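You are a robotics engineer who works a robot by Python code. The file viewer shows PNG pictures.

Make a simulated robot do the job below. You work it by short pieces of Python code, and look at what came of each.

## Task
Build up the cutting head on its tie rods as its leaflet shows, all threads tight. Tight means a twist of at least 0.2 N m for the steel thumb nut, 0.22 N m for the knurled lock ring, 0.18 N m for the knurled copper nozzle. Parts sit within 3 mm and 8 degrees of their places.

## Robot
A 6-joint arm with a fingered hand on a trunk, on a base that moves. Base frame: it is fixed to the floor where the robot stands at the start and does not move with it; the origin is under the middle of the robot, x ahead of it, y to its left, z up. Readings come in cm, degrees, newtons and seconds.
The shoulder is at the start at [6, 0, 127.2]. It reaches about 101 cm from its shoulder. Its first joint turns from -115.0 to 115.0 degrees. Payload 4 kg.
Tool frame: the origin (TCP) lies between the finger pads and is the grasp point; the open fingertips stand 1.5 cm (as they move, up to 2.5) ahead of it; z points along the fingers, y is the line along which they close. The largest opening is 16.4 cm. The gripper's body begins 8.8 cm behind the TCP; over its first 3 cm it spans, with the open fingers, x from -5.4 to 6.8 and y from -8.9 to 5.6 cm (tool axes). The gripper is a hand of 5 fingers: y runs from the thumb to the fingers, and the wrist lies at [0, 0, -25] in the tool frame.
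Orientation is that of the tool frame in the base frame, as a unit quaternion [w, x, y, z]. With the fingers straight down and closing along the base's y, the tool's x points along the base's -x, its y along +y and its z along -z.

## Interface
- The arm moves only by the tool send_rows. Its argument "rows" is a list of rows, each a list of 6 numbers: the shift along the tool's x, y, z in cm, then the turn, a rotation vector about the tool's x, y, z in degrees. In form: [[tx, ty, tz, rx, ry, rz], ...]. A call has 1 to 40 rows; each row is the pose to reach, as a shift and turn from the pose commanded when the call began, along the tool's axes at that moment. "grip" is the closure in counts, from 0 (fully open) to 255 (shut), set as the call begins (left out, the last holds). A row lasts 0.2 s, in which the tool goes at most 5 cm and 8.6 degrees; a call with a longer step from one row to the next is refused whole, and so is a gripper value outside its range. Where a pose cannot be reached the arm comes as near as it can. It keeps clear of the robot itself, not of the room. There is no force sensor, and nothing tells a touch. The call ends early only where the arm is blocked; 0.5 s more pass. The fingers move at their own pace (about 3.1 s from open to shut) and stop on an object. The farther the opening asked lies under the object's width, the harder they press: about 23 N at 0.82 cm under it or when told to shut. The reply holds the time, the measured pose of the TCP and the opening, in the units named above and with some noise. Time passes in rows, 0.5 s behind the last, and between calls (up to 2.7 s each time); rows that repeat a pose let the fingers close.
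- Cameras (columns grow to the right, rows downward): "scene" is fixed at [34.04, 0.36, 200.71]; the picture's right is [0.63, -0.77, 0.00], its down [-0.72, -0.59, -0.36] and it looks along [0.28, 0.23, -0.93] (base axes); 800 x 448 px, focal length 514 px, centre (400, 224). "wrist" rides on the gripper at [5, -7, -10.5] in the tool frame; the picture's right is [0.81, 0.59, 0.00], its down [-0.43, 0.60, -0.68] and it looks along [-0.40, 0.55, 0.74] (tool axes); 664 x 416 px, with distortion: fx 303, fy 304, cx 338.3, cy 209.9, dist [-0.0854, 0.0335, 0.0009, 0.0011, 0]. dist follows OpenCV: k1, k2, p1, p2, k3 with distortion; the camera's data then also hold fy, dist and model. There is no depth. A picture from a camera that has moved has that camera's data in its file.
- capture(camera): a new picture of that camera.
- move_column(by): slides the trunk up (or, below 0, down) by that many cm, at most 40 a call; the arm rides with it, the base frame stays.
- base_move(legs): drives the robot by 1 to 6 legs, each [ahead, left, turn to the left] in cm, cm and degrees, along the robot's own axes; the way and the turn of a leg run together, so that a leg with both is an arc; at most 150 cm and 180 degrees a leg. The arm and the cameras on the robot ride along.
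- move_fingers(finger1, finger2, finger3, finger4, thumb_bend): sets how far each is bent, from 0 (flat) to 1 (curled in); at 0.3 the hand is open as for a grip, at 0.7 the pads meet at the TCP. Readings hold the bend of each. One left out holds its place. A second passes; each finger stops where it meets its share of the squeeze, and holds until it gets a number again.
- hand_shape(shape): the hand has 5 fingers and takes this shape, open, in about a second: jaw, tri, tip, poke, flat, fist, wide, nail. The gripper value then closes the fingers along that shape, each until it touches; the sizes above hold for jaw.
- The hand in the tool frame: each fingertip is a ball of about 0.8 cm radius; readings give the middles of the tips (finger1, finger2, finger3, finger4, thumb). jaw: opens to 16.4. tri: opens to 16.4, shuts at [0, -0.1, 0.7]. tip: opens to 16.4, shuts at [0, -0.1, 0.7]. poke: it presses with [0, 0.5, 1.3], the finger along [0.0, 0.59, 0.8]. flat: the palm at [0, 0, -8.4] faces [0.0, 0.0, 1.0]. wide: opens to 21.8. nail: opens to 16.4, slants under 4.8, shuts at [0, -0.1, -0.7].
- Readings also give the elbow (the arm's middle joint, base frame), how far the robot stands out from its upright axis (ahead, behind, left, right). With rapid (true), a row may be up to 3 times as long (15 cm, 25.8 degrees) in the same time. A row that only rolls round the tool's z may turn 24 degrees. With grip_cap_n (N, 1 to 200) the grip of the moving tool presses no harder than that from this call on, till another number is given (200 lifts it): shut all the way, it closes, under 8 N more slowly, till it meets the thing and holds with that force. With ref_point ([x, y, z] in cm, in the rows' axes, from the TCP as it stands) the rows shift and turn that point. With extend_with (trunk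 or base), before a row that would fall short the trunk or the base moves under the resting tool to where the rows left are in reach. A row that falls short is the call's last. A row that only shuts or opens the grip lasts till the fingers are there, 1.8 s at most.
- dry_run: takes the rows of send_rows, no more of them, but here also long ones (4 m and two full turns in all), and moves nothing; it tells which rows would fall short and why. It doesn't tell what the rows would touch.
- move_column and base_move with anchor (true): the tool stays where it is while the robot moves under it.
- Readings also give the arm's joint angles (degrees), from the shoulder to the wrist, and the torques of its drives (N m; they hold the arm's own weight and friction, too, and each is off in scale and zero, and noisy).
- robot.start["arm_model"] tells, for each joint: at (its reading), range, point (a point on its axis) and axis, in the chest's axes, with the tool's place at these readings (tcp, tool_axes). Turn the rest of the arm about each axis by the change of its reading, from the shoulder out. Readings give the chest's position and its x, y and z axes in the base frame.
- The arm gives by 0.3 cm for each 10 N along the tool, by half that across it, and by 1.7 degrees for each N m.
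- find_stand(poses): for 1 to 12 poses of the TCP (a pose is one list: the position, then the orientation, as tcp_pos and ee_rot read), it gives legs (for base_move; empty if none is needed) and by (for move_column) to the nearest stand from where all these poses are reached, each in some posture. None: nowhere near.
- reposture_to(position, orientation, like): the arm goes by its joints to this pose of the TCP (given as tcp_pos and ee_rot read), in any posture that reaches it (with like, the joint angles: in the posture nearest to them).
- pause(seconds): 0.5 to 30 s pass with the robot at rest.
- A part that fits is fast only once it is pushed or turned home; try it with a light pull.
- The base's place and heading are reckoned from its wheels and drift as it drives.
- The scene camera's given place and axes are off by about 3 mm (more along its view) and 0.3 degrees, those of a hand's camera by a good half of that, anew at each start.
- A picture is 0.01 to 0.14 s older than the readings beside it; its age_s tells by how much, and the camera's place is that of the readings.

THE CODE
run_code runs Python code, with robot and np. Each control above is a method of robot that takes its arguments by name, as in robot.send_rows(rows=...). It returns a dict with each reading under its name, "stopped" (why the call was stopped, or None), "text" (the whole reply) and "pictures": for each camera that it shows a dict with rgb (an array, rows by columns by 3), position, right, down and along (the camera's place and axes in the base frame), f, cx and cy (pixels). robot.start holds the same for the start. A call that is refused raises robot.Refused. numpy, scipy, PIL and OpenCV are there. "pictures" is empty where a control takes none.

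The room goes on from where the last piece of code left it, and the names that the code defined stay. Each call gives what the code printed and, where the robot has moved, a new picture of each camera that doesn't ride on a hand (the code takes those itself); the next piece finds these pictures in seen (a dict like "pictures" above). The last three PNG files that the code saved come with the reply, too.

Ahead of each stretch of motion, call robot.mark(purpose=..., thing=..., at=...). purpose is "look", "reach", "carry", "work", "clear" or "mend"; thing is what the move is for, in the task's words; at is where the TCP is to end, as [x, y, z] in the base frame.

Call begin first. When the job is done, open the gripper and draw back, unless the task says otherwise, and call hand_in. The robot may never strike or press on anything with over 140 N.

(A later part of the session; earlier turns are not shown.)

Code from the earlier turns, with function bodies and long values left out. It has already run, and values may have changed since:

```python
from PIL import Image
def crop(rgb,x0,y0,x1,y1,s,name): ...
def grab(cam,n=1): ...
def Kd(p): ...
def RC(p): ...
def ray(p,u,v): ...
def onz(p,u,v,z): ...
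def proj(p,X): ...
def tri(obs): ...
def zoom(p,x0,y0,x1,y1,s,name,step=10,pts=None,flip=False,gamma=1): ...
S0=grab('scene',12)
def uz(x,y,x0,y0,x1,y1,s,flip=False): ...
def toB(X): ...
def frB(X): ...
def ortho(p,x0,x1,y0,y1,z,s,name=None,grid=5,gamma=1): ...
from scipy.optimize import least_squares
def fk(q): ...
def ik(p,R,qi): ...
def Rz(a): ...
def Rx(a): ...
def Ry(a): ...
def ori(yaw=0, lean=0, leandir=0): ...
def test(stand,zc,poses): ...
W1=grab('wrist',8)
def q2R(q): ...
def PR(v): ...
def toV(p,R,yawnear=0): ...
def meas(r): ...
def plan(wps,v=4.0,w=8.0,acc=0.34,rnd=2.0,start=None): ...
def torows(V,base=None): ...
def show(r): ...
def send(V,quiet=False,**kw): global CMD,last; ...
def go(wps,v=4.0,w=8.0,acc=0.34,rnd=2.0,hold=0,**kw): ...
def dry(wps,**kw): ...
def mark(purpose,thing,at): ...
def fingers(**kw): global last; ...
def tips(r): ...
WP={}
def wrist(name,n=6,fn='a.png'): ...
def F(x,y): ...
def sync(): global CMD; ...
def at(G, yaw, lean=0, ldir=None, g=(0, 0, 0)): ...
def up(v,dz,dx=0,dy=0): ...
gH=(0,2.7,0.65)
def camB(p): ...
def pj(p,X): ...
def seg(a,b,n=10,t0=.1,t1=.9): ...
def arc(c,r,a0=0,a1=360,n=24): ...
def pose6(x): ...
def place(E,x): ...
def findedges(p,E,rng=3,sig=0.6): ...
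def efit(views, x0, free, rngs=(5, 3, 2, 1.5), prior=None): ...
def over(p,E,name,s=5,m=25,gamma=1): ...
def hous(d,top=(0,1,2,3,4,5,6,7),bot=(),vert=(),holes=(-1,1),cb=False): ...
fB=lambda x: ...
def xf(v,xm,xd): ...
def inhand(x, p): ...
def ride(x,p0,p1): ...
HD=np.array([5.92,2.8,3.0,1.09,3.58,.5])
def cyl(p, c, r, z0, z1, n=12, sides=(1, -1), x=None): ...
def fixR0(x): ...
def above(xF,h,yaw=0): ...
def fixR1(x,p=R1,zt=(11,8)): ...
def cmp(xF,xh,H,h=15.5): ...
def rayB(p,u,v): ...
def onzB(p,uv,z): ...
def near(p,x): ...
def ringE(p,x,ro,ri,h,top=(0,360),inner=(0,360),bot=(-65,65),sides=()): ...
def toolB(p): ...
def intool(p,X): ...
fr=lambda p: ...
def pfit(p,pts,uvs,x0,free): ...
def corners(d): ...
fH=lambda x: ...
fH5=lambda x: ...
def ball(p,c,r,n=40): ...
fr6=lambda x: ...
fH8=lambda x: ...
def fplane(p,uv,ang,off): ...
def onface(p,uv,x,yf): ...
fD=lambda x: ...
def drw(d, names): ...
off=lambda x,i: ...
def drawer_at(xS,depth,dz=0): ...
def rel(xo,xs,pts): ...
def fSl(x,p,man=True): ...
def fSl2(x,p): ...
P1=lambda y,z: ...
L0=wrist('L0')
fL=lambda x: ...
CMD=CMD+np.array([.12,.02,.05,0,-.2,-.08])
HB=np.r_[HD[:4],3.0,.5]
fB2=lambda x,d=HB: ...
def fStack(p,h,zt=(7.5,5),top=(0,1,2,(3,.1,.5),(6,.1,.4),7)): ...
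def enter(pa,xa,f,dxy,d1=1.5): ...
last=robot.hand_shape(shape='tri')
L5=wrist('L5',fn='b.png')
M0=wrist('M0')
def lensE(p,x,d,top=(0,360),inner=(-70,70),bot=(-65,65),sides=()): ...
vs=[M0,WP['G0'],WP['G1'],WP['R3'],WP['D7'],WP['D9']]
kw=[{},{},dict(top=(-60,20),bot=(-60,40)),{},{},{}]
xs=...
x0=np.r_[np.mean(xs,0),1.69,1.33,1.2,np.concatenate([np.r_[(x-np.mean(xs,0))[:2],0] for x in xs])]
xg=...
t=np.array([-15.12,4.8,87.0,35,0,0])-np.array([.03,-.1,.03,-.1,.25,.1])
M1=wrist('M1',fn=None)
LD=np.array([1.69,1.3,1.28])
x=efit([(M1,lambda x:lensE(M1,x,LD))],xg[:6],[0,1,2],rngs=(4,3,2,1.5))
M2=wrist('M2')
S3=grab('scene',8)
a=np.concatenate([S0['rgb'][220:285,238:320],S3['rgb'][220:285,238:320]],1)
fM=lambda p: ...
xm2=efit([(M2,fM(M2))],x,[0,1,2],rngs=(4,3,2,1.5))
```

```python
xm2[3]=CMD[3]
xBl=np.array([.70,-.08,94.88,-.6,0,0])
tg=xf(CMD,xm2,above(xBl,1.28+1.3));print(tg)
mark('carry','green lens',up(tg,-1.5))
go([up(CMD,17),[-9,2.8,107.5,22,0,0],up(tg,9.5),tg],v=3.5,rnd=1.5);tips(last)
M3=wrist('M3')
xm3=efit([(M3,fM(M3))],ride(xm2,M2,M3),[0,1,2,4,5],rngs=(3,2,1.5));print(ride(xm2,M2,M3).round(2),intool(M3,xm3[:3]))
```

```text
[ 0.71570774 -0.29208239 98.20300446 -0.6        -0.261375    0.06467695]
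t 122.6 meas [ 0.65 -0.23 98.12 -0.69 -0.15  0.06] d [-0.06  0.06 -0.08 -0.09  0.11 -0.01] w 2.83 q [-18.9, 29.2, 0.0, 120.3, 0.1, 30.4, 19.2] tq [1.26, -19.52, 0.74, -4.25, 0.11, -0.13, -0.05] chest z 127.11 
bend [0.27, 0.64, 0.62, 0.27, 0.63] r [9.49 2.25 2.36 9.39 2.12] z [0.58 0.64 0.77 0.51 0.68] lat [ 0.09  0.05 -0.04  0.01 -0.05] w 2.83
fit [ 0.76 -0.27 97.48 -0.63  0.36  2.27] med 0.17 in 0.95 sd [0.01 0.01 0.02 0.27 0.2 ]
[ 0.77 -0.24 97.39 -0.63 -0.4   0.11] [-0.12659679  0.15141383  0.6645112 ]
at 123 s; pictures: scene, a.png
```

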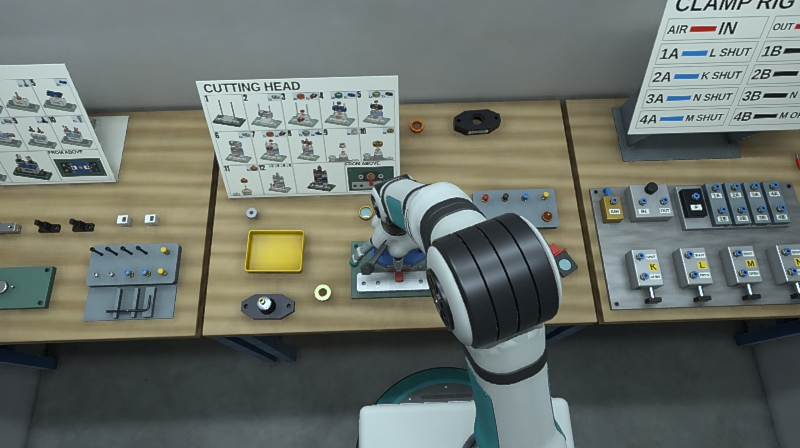

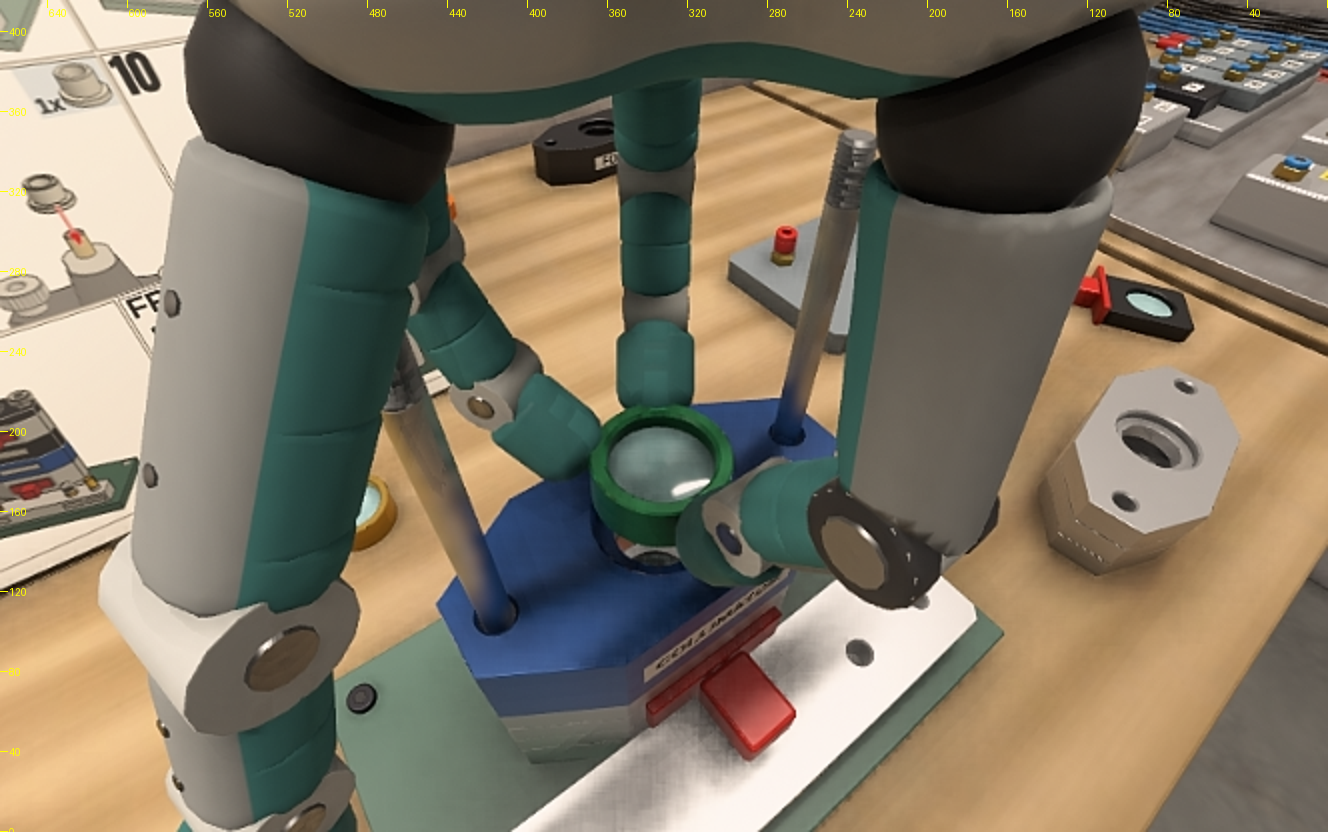

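```python
print('mid',fplane(M3,F(281,659),-18,.9),'dist',fplane(M3,F(308,822),-18,.9))
print('mid0',fplane(L0,F(150,704),-18,.9),'0.3',fplane(W1,F(293,653),-18,.9))
fT=lambda p,top,zt=(4,6):(lambda x:np.r_[place(hous(HD,top=top,holes=()),x),cyl(p,(-4.8,0),.4,.6,zt[0],15,x=x),cyl(p,(4.8,0),.4,.6,zt[1],15,x=x)])
f=fT(M3,(0,(1,.05,.3),(3,.2,.9),(4,.1,.6),(6,.05,.4),7))
xb3=efit([(M3,f)],xBl,[0,1,2,3],rngs=(4,3,2,1.5))
xm3=efit([(M3,fM(M3))],ride(xm2,M2,M3),[0,1,2],rngs=(3,2,1.5));print(intool(M3,xm3[:3]))
over(M3,np.r_[f(xb3),fM(M3)(xm3),place(arc([0,0,0],1.82,150,290),xb3)],'b.png',s=6,m=10,gamma=.7)
print(rel(xm3,xb3,[[0,0,-1.28]]))
T=np.array(last['fingertips'])[[1,2,4],:2];s=least_squares(lambda c:np.linalg.norm(T-c[:2],axis=1)-c[2],[0,0,2]);print(s.x)
```

```text
mid [ 7.58 -4.86] dist [ 8.72 -1.97]
mid0 [ 8.36 -5.58] 0.3 [ 7.48 -4.8 ]
fit [ 0.76 -0.15 94.79 -0.57  0.    0.  ] med 0.21 in 0.99 sd [0.   0.   0.01 0.05]
fit [ 0.81 -0.21 97.38 -0.63 -0.4   0.11] med 0.29 in 0.87 sd [0.01 0.01 0.02]
[-0.17392084  0.21750116  0.76347472]
[[ 0.04 -0.07  1.31]]
[-0.09251091  0.10219675  2.22676172]
at 123 s; pictures: b.png
```

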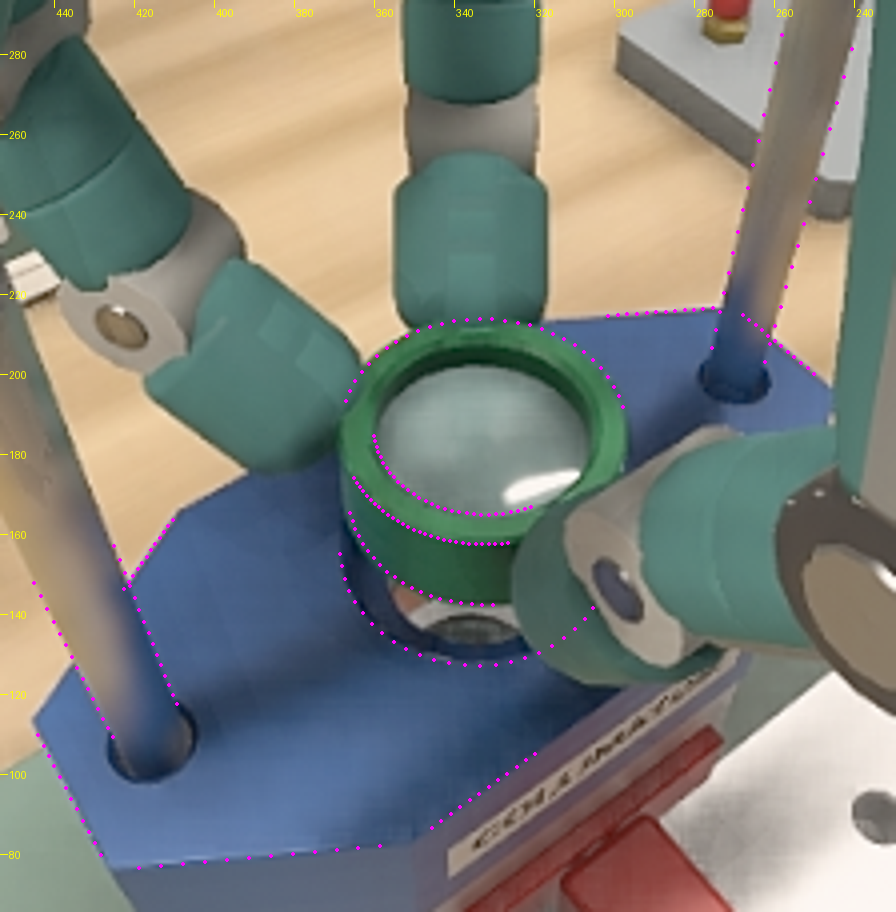

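```python
go([up(CMD,-.5,0,.1),up(CMD,-1.05,0,.1)],v=.7,rnd=.2);tips(last)
M4=wrist('M4',fn=None)
f=fT(M4,(0,(1,.05,.3),(3,.2,.9),(4,.3,.6),(6,.05,.4),7),zt=(3,6))
xb4=efit([(M4,f)],xb3,[0,1,2,3],rngs=(4,3,2,1.5))
xm4=ride(xm3,M3,M4);print(rel(xm4,xb4,[[0,0,-1.28]]))
zoom(M4,285,125,385,220,10,'b.png',flip=True,gamma=.5,pts=pj(M4,place(arc([0,0,0],1.82,150,290,12),xb4)[:,:3]))
```

```text
t 123.6 meas [ 0.79 -0.11 97.12 -0.69 -0.15  0.06] d [ 0.08  0.08 -0.03 -0.09  0.11 -0.01] w 2.83 q [-18.8, 30.6, 0.0, 120.1, 0.2, 29.2, 19.1] tq [1.03, -19.38, 0.82, -4.05, 0.03, -0.16, 0.03] chest z 127.11 
bend [0.27, 0.64, 0.62, 0.27, 0.63] r [9.49 2.25 2.36 9.39 2.12] z [0.58 0.64 0.77 0.51 0.68] lat [ 0.09  0.05 -0.04  0.01 -0.05] w 2.83
fit [ 0.79 -0.15 94.77 -0.55  0.    0.  ] med 0.18 in 0.97 sd [0.   0.   0.01 0.05]
[[ 0.12 -0.05  0.28]]
at 124 s; pictures: scene, b.png
```

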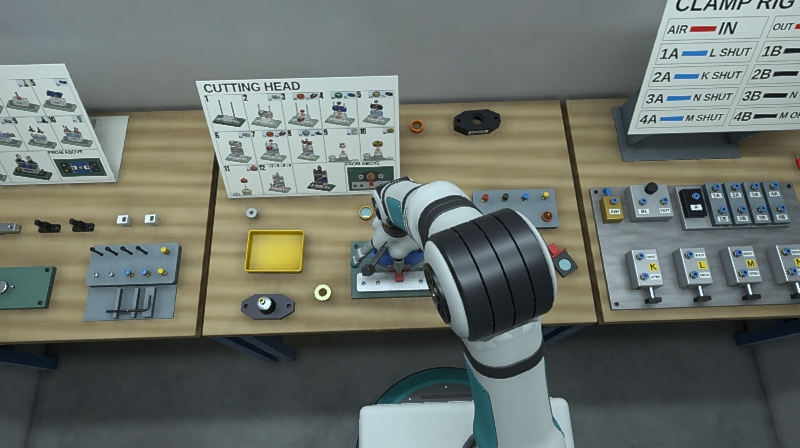

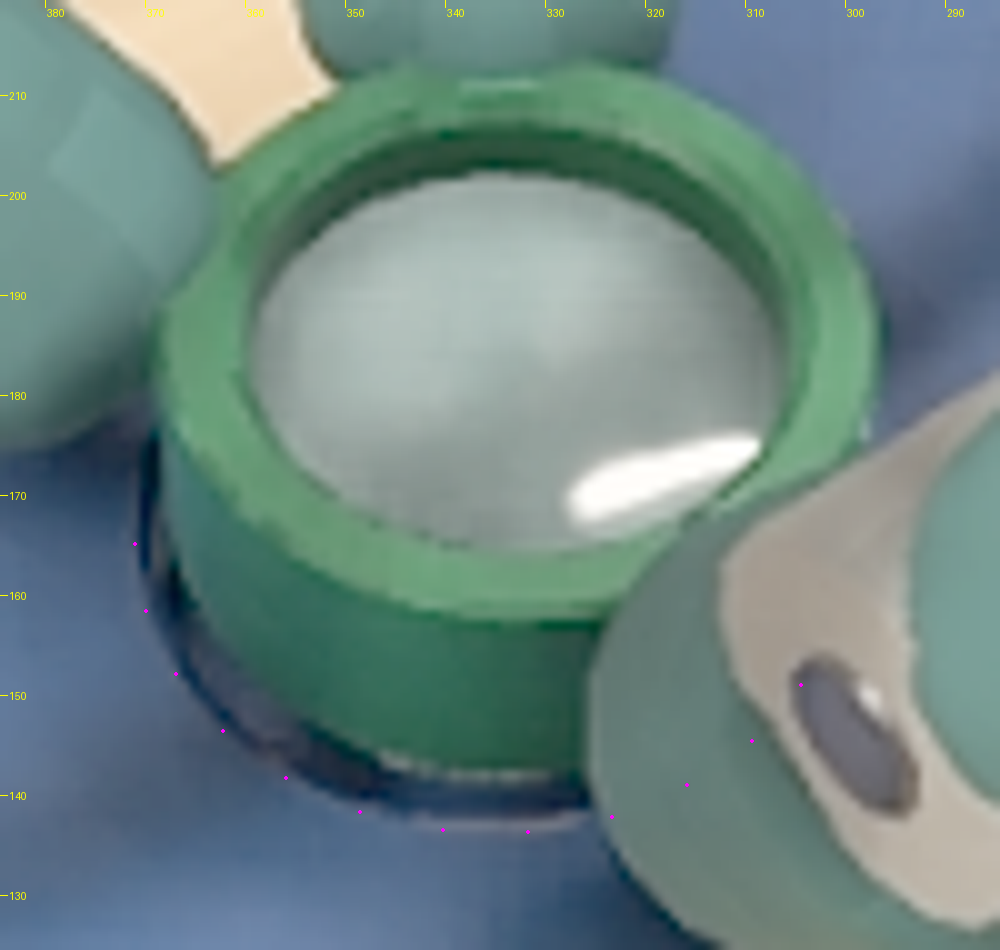

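```python
go([up(CMD,-.12,-.09,.08),up(CMD,-.52,-.09,.08)],v=.4,rnd=.05);tips(last)
M5=wrist('M5',fn=None)
f=fT(M5,(0,(1,.05,.3),(3,.2,.9),(4,.3,.6),(6,.05,.4),7),zt=(3,6))
xb5=efit([(M5,f)],xb4,[0,1,2,3],rngs=(4,3,2,1.5))
xm5=efit([(M5,lambda x:np.r_[lensE(M5,x,LD,top=(-60,10),inner=(-80,25),bot=None),lensE(M5,x,LD,top=(100,260),inner=None,bot=None)])],ride(xm3,M3,M5),[0,1,2],rngs=(2,1.5))
print(rel(ride(xm3,M3,M5),xb5,[[0,0,-1.28]]),rel(xm5,xb5,[[0,0,-1.28]]))
zoom(M5,285,125,385,220,10,'b.png',flip=True,gamma=.5,pts=pj(M5,place(arc([0,0,0],1.82,150,290,12),xb5)[:,:3]))
```

```text
t 124.8 meas [ 0.58 -0.07 96.5  -0.69 -0.15  0.06] d [-0.05  0.04 -0.13 -0.09  0.11 -0.01] w 2.85 q [-18.8, 31.4, 0.0, 119.9, 0.2, 28.7, 19.1] tq [1.78, -19.51, 0.74, -4.03, 0.13, 0.03, -0.08] chest z 127.11 
bend [0.27, 0.64, 0.62, 0.27, 0.63] r [9.49 2.09 2.36 9.39 2.12] z [0.58 0.55 0.77 0.51 0.68] lat [ 0.09  0.02 -0.04  0.01 -0.05] w 2.85
fit [ 0.8  -0.06 94.85 -0.53  0.    0.  ] med 0.22 in 0.95 sd [0.   0.   0.01 0.05]
fit [ 0.91  0.01 95.87 -0.62 -0.28 -0.03] med 0.16 in 0.88 sd [0.01 0.01 0.02]
[[ 0.09  0.04 -0.22]] [[ 0.11  0.06 -0.26]]
at 125 s; pictures: scene, b.png
```

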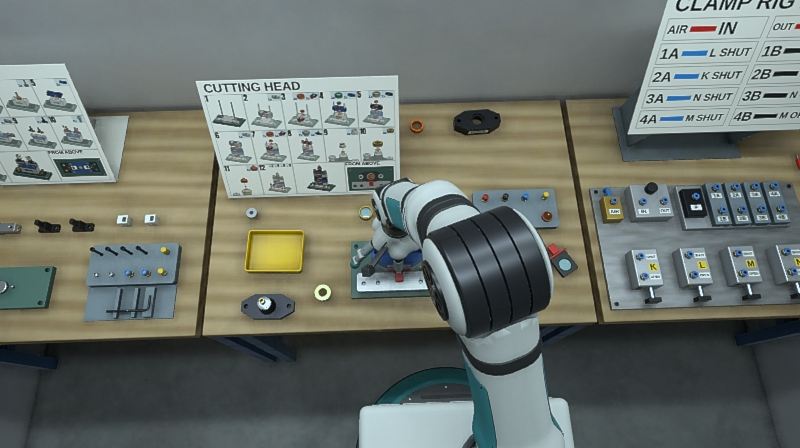

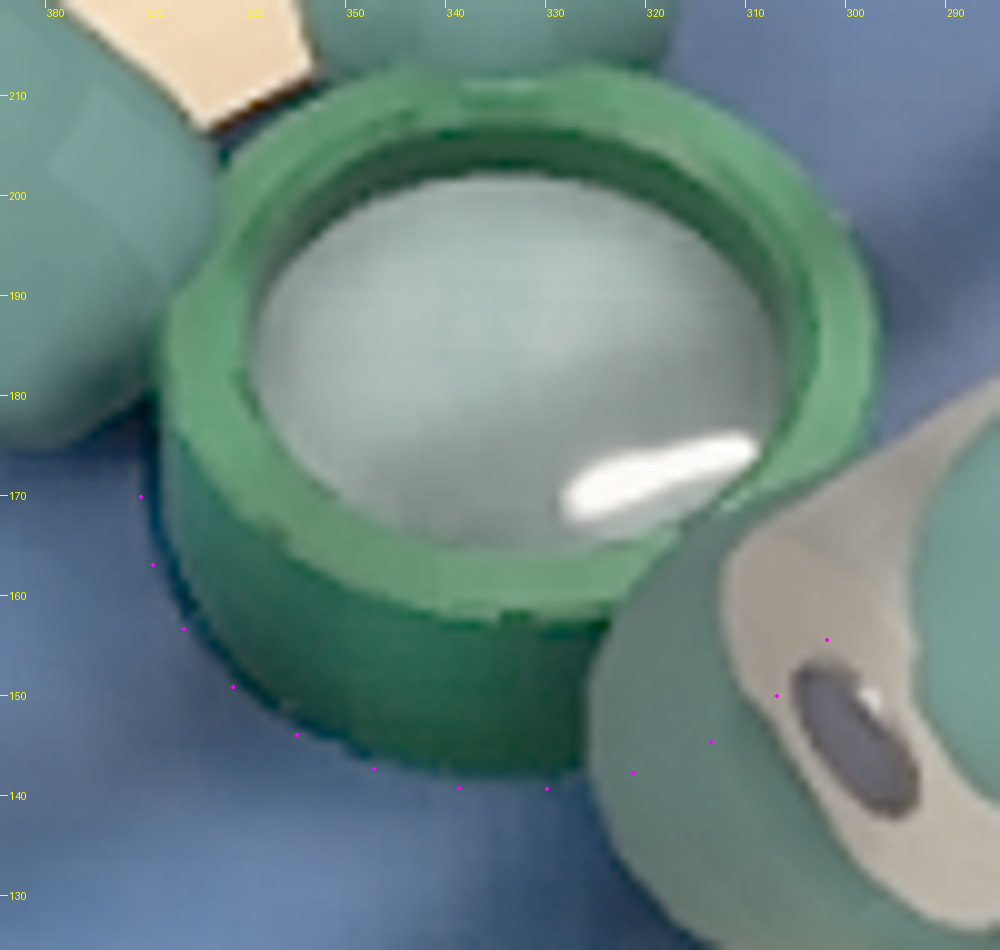

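```python
go([up(CMD,-.17,-.03,0)],v=.4)
mark('clear','green lens',up(CMD,11))
send([CMD]*2,grip=170);tips(last)
M6=wrist('M6',fn=None)
f=fT(M6,(0,(1,.05,.3),(3,.2,.9),(4,.3,.6),7),zt=(3,6))
xb6=efit([(M6,f)],xb5,[0,1,2,3],rngs=(4,3,2,1.5))
fl=lambda x:lensE(M6,x,LD,top=(-150,250),inner=(-80,50),bot=None)
xm6=efit([(M6,fl)],above(xb6,.78),[0,1,2,4,5],rngs=(3,2,1.5));print(rel(xm6,xb6,[[0,0,0]]))
zoom(M6,285,125,385,220,10,'b.png',flip=True,gamma=.5,pts=pj(M6,fl(above(xb6,.78))[:,:3]))
```

```text
t 125.4 meas [ 0.59 -0.08 96.47 -0.69 -0.15  0.06] d [-0.01  0.04  0.01 -0.09  0.11 -0.01] w 2.91 q [-18.8, 31.5, 0.0, 119.8, 0.1, 28.7, 19.1] tq [1.14, -16.46, 0.8, -3.63, -0.03, -0.3, 0.0] chest z 127.12 
t 127.9 meas [ 0.69  0.04 96.47 -0.58  0.15 -0.06] d [ 0.1   0.16  0.01  0.02  0.41 -0.12] w 5.56 q [-18.8, 31.6, 0.0, 119.8, 0.1, 28.4, 19.1] tq [0.82, -18.36, 0.74, -2.91, 0.17, 0.69, 0.0] chest z 127.11 
bend [0.0, 0.56, 0.56, 0.0, 0.56] r [11.79  3.64  3.64 11.65  3.6 ] z [-1.14  0.66  0.67 -0.91  0.64] lat [ 0.01 -0.09  0.04  0.01  0.02] w 5.56
fit [ 0.78 -0.08 94.87 -0.53  0.    0.  ] med 0.23 in 0.99 sd [0.   0.   0.01 0.05]
fit [ 0.82 -0.07 95.75 -0.53  1.48 -0.58] med 0.17 in 0.98 sd [0.02 0.03 0.04 0.41 0.41]
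[[0.03 0.02 0.89]]
at 128 s; pictures: scene, b.png
```

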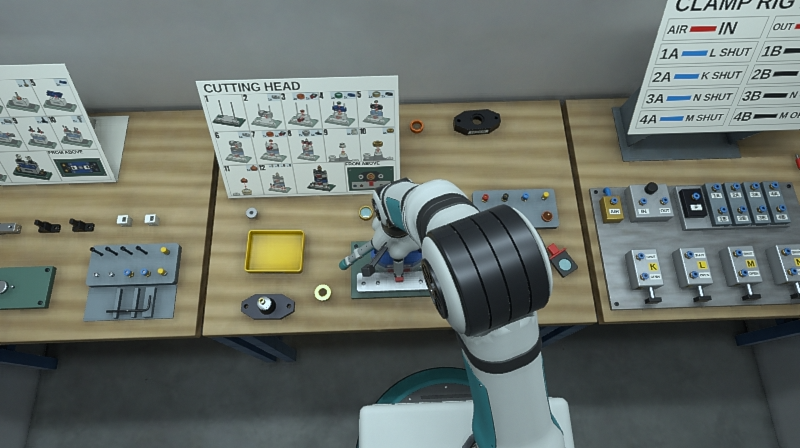

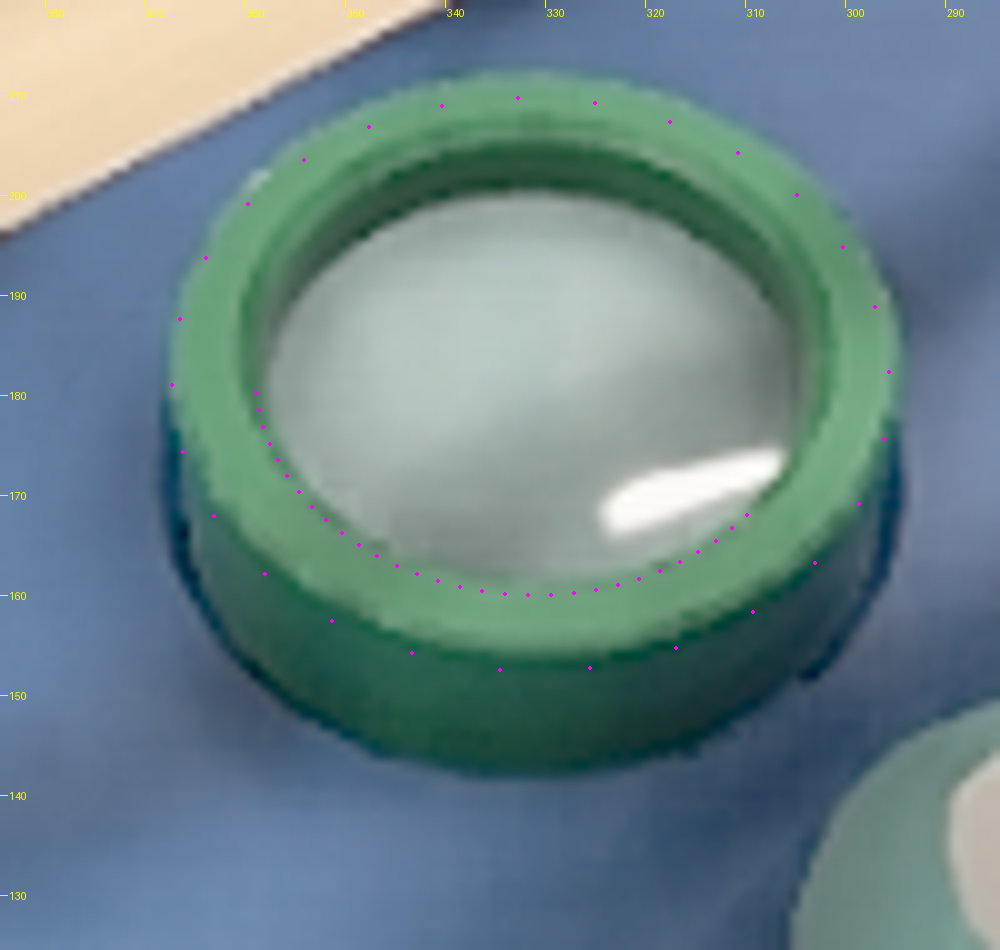

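```python
xb=efit([(L5,lambda x:place(hous(HB,top=(0,1,2,3,5,(7,.3,.9)),holes=(),vert=(1,)),x))],xBl,[0,1,2,3],rngs=(4,3,2,1.5))
x=efit([(L5,lambda x:place(arc([0,0,x[6]],1.72,20,110,20),x))],np.r_[xb,-.45],[6],rngs=(2,1.5))
tk=at([22.0,36.6,86.7],2.5,7.5,g=gH)
dry([up(CMD,11),[12,14,108,1,4,0],up(tk,10),tk])
go([up(CMD,11)],v=3.5,grip_cap_n=200)
mark('reach','black focus housing',tk)
fingers(finger1=0.05,finger4=0.05,finger2=0.32,finger3=0.32,thumb_bend=0.63)
go([[12,14,108,1,4,0],up(tk,11,0,-1.5)],v=4);tips(last)
K0=wrist('K0')
```

```text
fit [ 0.81 -0.05 94.91 -0.72  0.    0.  ] med 0.08 in 1.0 sd [0.   0.01 0.01 0.06]
fit [ 0.81 -0.05 94.91 -0.72  0.    0.   -0.46] med 0.1 in 1.0 sd [0.]
18 rows
every row is in reach
fingertips at the last pose, as now bent (base frame): [[89.7, 33.7, 87.6], [100.9, 31.8, 86.7], [103.8, 28.8, 86.7], [105.2, 17.7, 87.4], [97.6, 25.8, 85.9]]
t 129.6 meas [  0.74  -0.02 107.27  -0.58  -0.15   0.06] d [ 0.15  0.1  -0.19  0.02  0.11 -0.01] w 5.49 q [-18.8, 17.7, 0.0, 119.9, 0.1, 42.3, 19.1] tq [1.16, -16.54, 0.77, -5.81, 0.05, 0.01, 0.03] chest z 127.11 
bend [0.07, 0.37, 0.37, 0.0, 0.63] r [11.65  7.66  7.69 12.    2.2 ] z [-0.91  0.66  0.64 -1.21  0.62] lat [-0.07 -0.03  0.02  0.03  0.08] w 9.76
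t 134.7 meas [22.07 32.28 98.13  2.35  7.7   0.37] d [-0.05 -0.06  0.14 -0.15  0.2   0.04] w 9.76 q [5.6, 65.7, 0.0, 51.7, 1.5, 54.8, -8.9] tq [0.91, -30.86, 0.84, -7.0, 0.1, -0.35, 0.0] chest z 127.24 
bend [0.07, 0.32, 0.32, 0.0, 0.63] r [11.65  8.7   8.68 12.    2.2 ] z [-0.91  0.65  0.68 -1.21  0.62] lat [-0.07  0.08  0.05  0.03  0.08] w 9.76
at 135 s; pictures: scene, a.png
```

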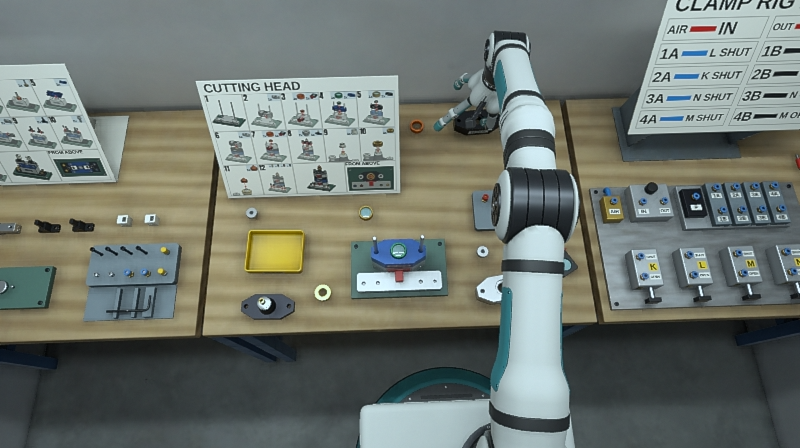

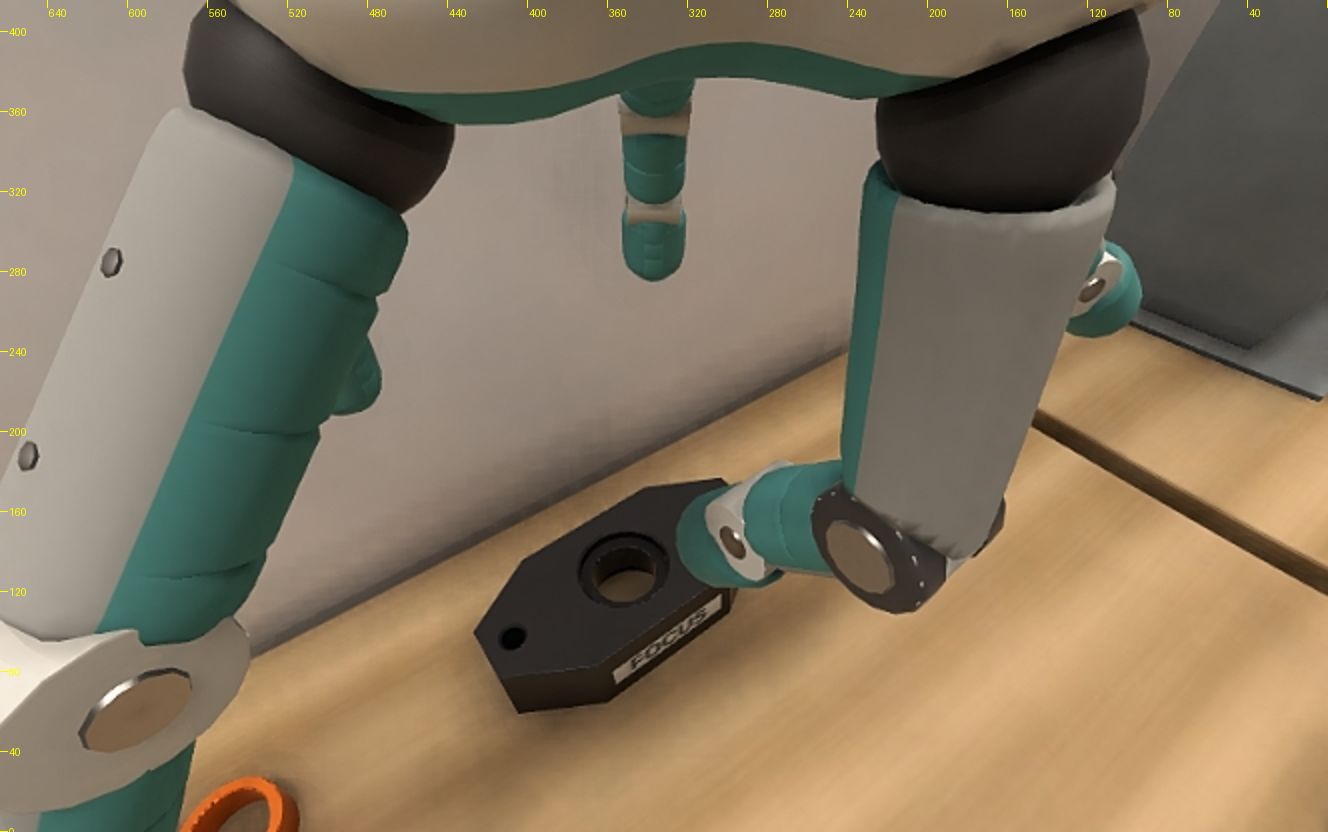

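```python
x=pfit(K0,corners(HD)[[0,1,7,6,5,4]],[F(506,678),F(606,665),F(475,632),F(522,561),F(646,490),F(722,478)],[22,36.6,87.8,2.5,0,0],[0,1,2,3])
xK=efit([(K0,fL)],np.r_[x,3.0],[0,1,2,3,6],rngs=(5,3,2,1.5))
over(K0,fL(xK),'b.png',s=7,gamma=.6)
print(onzB(K0,F(600,477),84.85),onzB(K0,F(300,633),84.85))
```

```text
pfit [22.58 36.5  87.51  3.3   0.    0.  ] 1.95
fit [22.44 36.45 87.66  2.33  0.    0.    2.92] med 0.08 in 0.95 sd [0.   0.02 0.02 0.09 0.02]
[25.05665049 43.59634132 84.85      ] [ 9.97225693 43.65563456 84.85      ]
at 135 s; pictures: b.png
```

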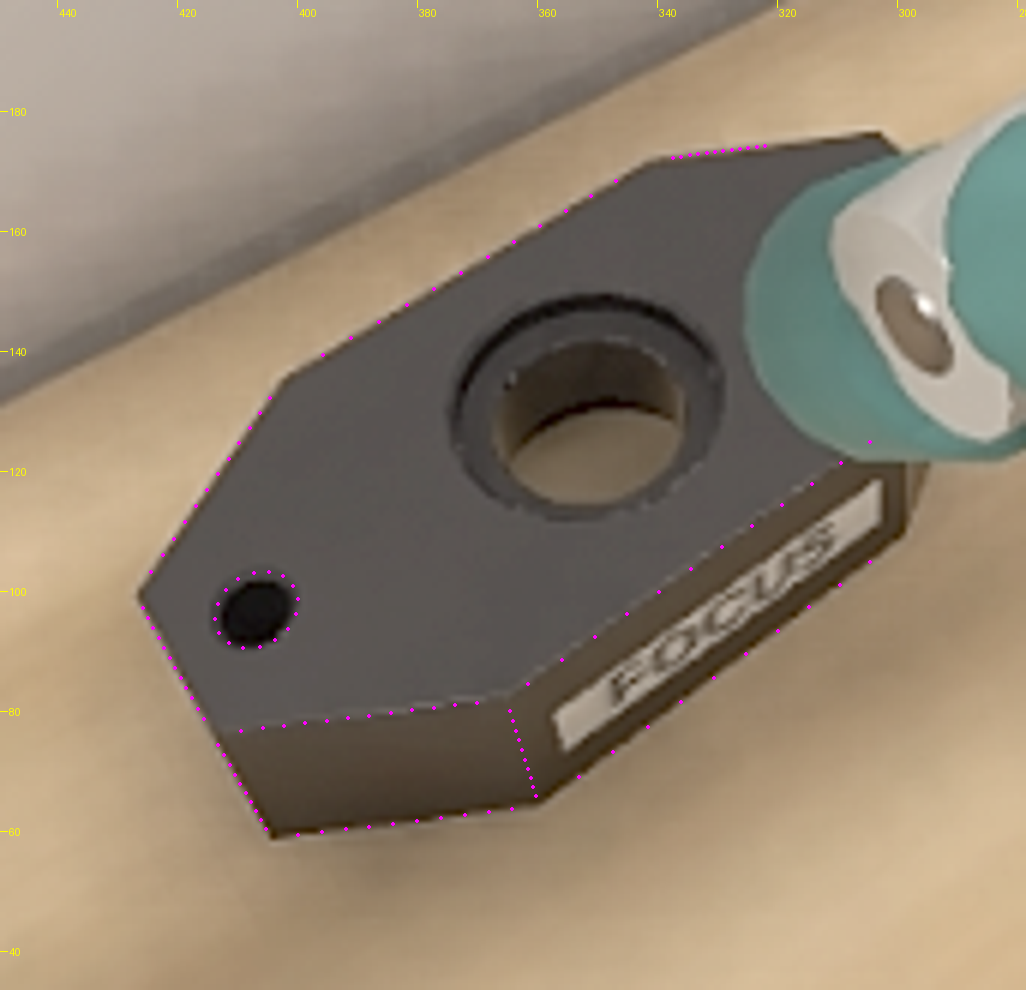

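```python
gH=(0,3.0,.65)
t=at([22.44,36.4,86.65],2.3,7.5,g=gH);print(t)
go([up(t,5),t],v=3)
fingers(finger2=0.5,finger3=0.5,thumb_bend=0.8);show(last)
K1=wrist('K1',fn=None)
xK1=efit([(K1,fB2)],xK[:6]+[0,.2,.05,0,0,0],range(6),rngs=(6,4,3,2,1.5));print(intool(K1,xK1[:3]))
over(K1,fB2(xK1),'b.png',s=6,gamma=.6)
```

```text
[22.56277024 33.34328788 86.90286058  2.3         7.49395796  0.30098844]
t 136.2 meas [22.55 33.3  87.04  2.35  7.7   0.37] d [-0.02 -0.04  0.14  0.05  0.2   0.07] w 9.76 q [5.9, 81.7, 0.0, 37.7, 1.6, 52.9, -9.4] tq [1.27, -31.98, 0.78, -6.97, 0.14, -0.31, -0.04] chest z 127.24 
bend [0.07, 0.38, 0.38, 0.0, 0.75] r [11.65  7.14  7.23 12.    0.13] z [-0.91  1.03  1.02 -1.21  0.21] lat [-0.07 -0.14  0.07  0.03  0.01] w 10.2
t 137.4 meas [22.55 33.4  87.06  2.1   7.7   0.35] d [-0.01  0.06  0.16 -0.2   0.21  0.05] w 10.2 q [5.9, 81.7, 0.0, 37.7, 1.5, 53.0, -9.3] tq [1.03, -31.46, 0.86, -7.42, 0.07, -0.7, 0.01] chest z 127.24 
fit [22.41 36.62 87.75  1.64  0.75 -0.21] med 0.14 in 0.92 sd [0.   0.01 0.01 0.11 0.07 0.07]
[-0.01175354  3.56891887 -0.309936  ]
at 137 s; pictures: scene, b.png
```

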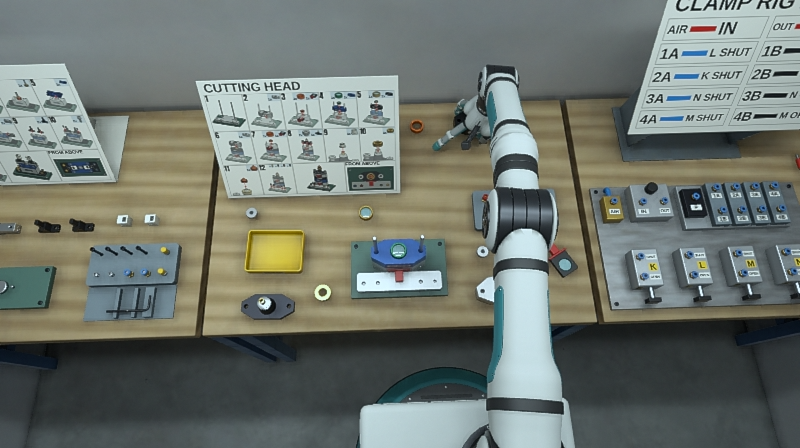

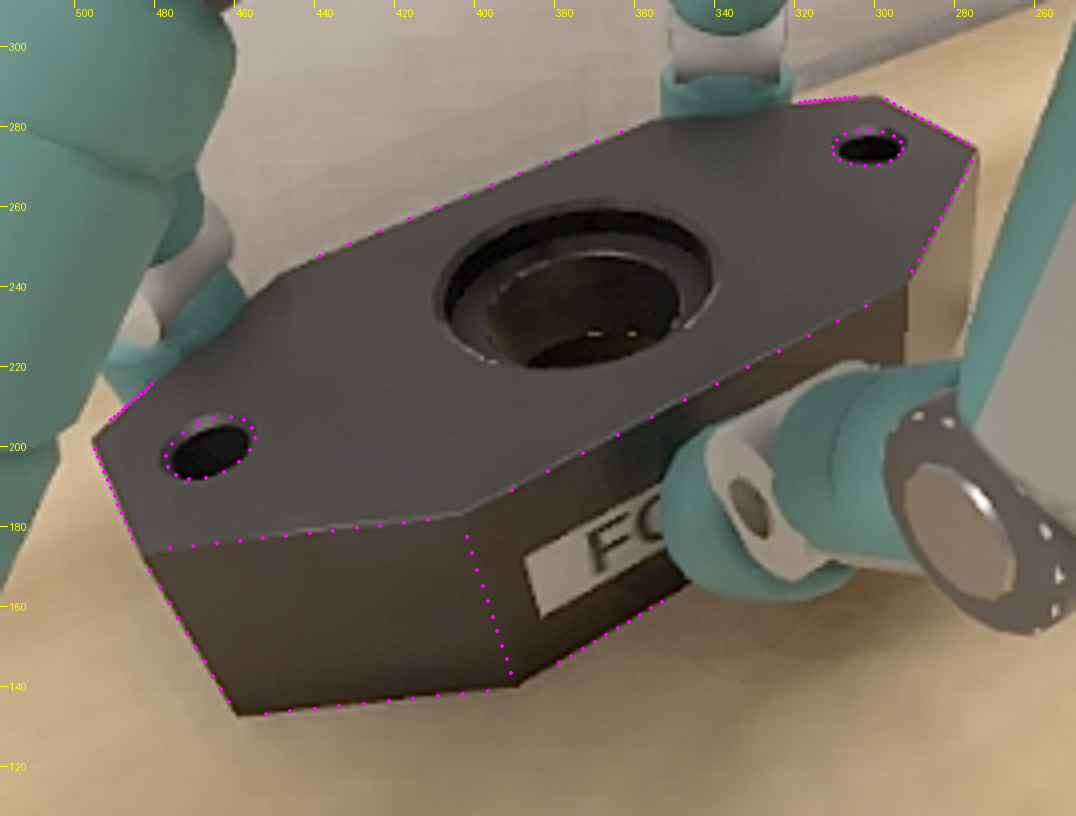

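```python
xR=np.array([.76,-.05,88.25,-.7,0,0])
xm=xK1.copy();xm[4]-=.2
tg=xf(CMD,xm,above(xR,15.5+.8+3.0));print(tg)
mark('carry','black focus housing',up(tg,-10))
go([up(CMD,6,0,-1),[17,21,108,1,7.5,0],up(tg,2.5,4,6),up(tg,2.2),tg],v=3.8,rnd=1.5)
K2=wrist('K2')
xK2=efit([(K2,fB2)],ride(xK1,K1,K2),range(6),rngs=(4,3,2,1.5));print(ride(xK1,K1,K2).round(2))
f=fStack(K2,6.6,zt=(5,2));xF2=efit([(K2,f)],xR,range(6),rngs=(4,3,2,1.5))
over(K2,np.r_[f(xF2),fB2(xK2)],'b.png',gamma=.7)
cmp(xF2,xK2,3.0);cmp(xR,xK2,3.0)
```

```text
[  0.77782113  -3.33943741 106.73739282  -0.05318313   6.96129861   0.22889686]
t 141.4 meas [  0.75  -3.54 106.62   0.09   6.83   0.2 ] d [-0.03 -0.2  -0.12  0.15 -0.13 -0.03] w 10.21 q [-21.6, 11.1, 0.0, 131.1, -4.4, 31.3, 24.9] tq [1.48, -16.23, 0.71, -6.02, 0.11, -0.41, -0.06] chest z 127.23 
fit [  0.65  -0.06 107.18  -0.23   1.01  -0.02] med 0.15 in 0.92 sd [0.   0.01 0.01 0.1  0.07 0.07]
[  0.66  -0.11 107.21  -0.5    0.07  -0.16]
fit [ 0.73 -0.03 88.03 -0.55  0.04 -0.22] med 0.15 in 0.97 sd [0.01 0.02 0.02 0.08 0.1  0.07]
holes-rods [[-0.01, 0.06, 0.63], [-0.01, 0.0, 0.66]]
holes-rods [[-0.1, 0.08, 0.43], [-0.11, -0.0, 0.43]]
at 141 s; pictures: scene, a.png, b.png
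```

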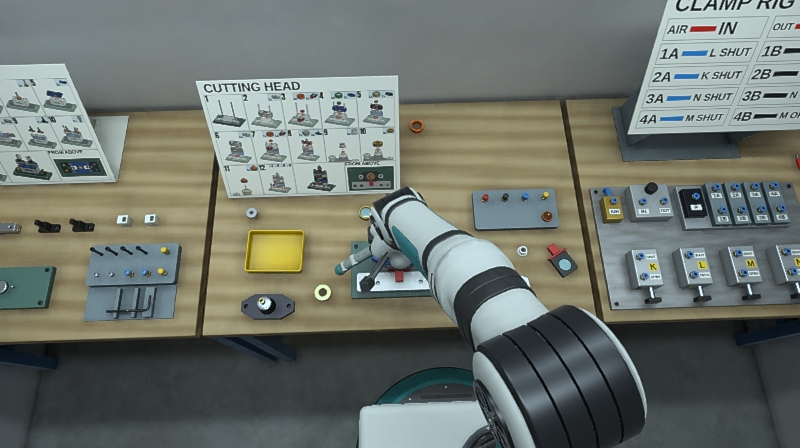

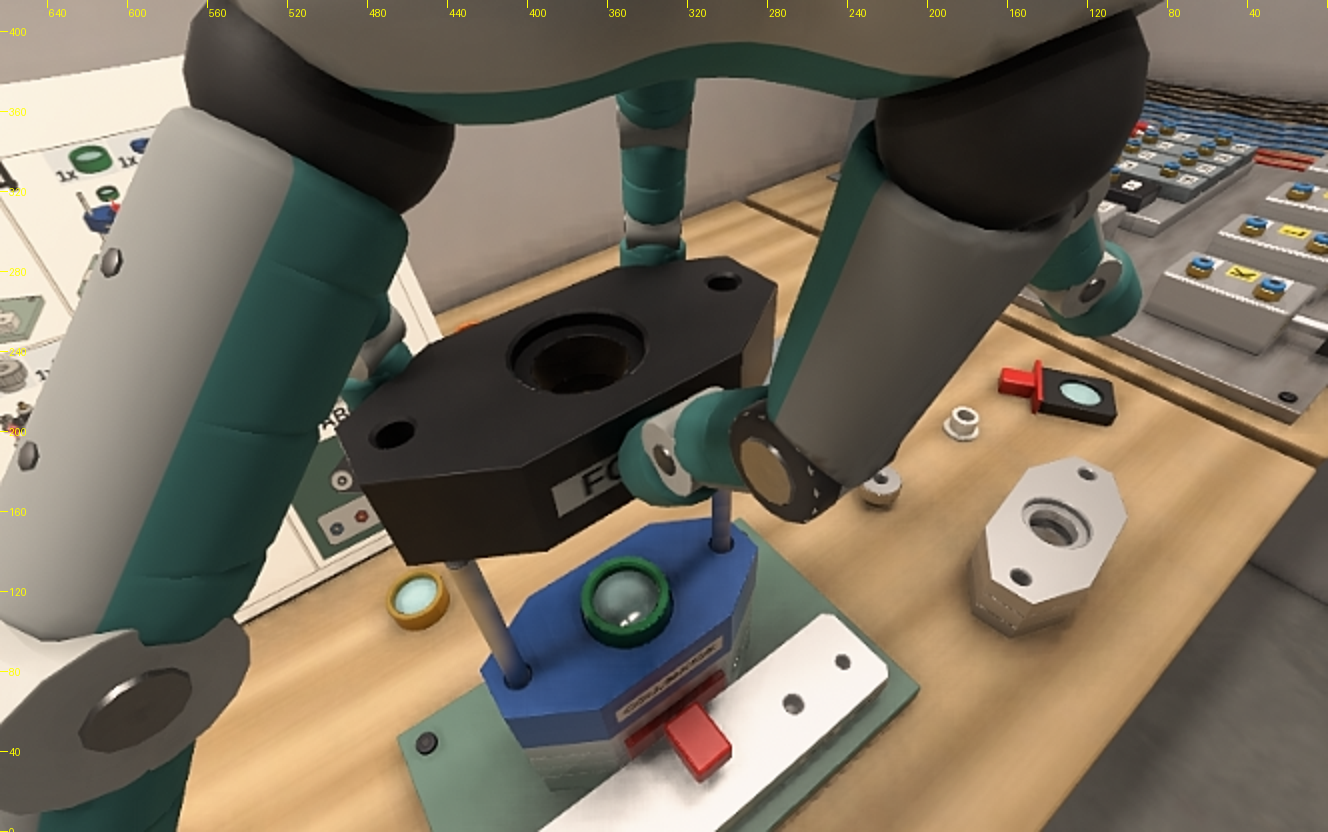

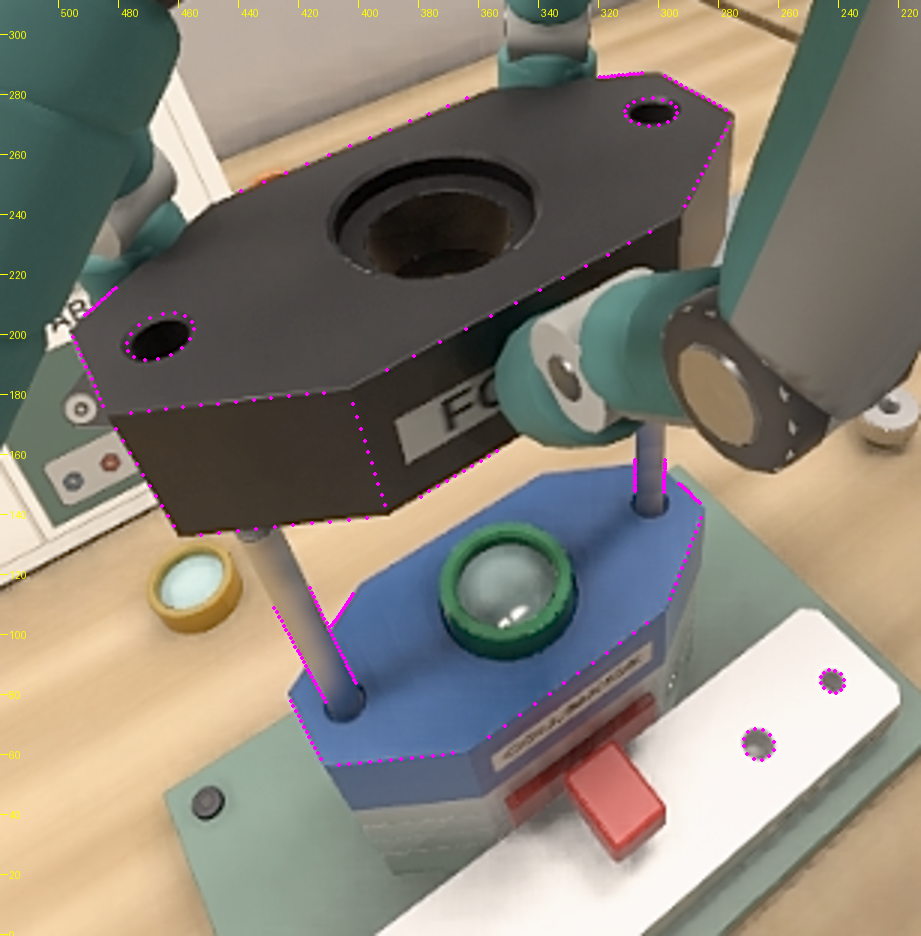

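```python
xa=xF2.copy();xa[4:]*=.6
a=xf(CMD,xK2,above(xa,15.5+.25+3.0));b=xf(CMD,xK2,above(xa,15.5-1.0+3.0))
go([a,b],v=.55,w=1.2,rnd=.1)
p=wrist('tmp',fn=None);xp=ride(xK2,K2,p);x=efit([(p,fB2)],xp,range(6),rngs=(3,2,1.5));print('slip',(x-xp).round(2))
ok=np.abs(x-xp)[:3].max()<.1 and np.abs(x-xp)[3:].max()<1.2 and abs(last['tcp_pos'][2]-CMD[2])<.3
if ok:
    go([up(CMD,-(9-1.0)+1.2)],v=1.8,quiet=True);go([up(CMD,-1.35)],v=.5)
    K4=wrist('K4');print(ride(x,p,K4));xK4=efit([(K4,fB2)],ride(x,p,K4),range(6),rngs=(3,2,1.5))
```

```text
t 142.8 meas [  0.66  -3.23 105.15  -0.27   6.16  -0.  ] d [-0.13  0.09  0.    0.11  0.17 -0.09] w 10.21 q [-21.5, 13.7, 0.0, 130.5, -4.1, 30.0, 25.1] tq [1.06, -16.6, 0.75, -6.01, 0.01, -0.63, 0.0] chest z 127.22 
fit [  0.66  -0.03 105.73  -1.03   0.11  -0.03] med 0.15 in 0.9 sd [0.   0.01 0.01 0.1  0.07 0.07]
slip [ 0.01  0.    0.   -0.19 -0.11 -0.06]
t 145.6 meas [ 0.59 -3.16 97.07 -0.27  6.43  0.24] d [-0.2   0.16  0.07  0.11  0.44  0.16] w 10.28 q [-21.6, 25.7, 0.0, 130.0, -6.9, 18.3, 28.2] tq [0.39, -18.2, 0.84, -5.1, 0.11, -1.33, -0.07] chest z 127.19 
[ 0.74765776  0.08201747 97.95972694 -0.9375565   0.41853568 -0.15149577]
fit [ 0.83 -0.03 97.98 -0.55  0.22  0.05] med 0.17 in 0.83 sd [0.   0.01 0.01 0.11 0.08 0.07]
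at 146 s; pictures: scene, a.png
```

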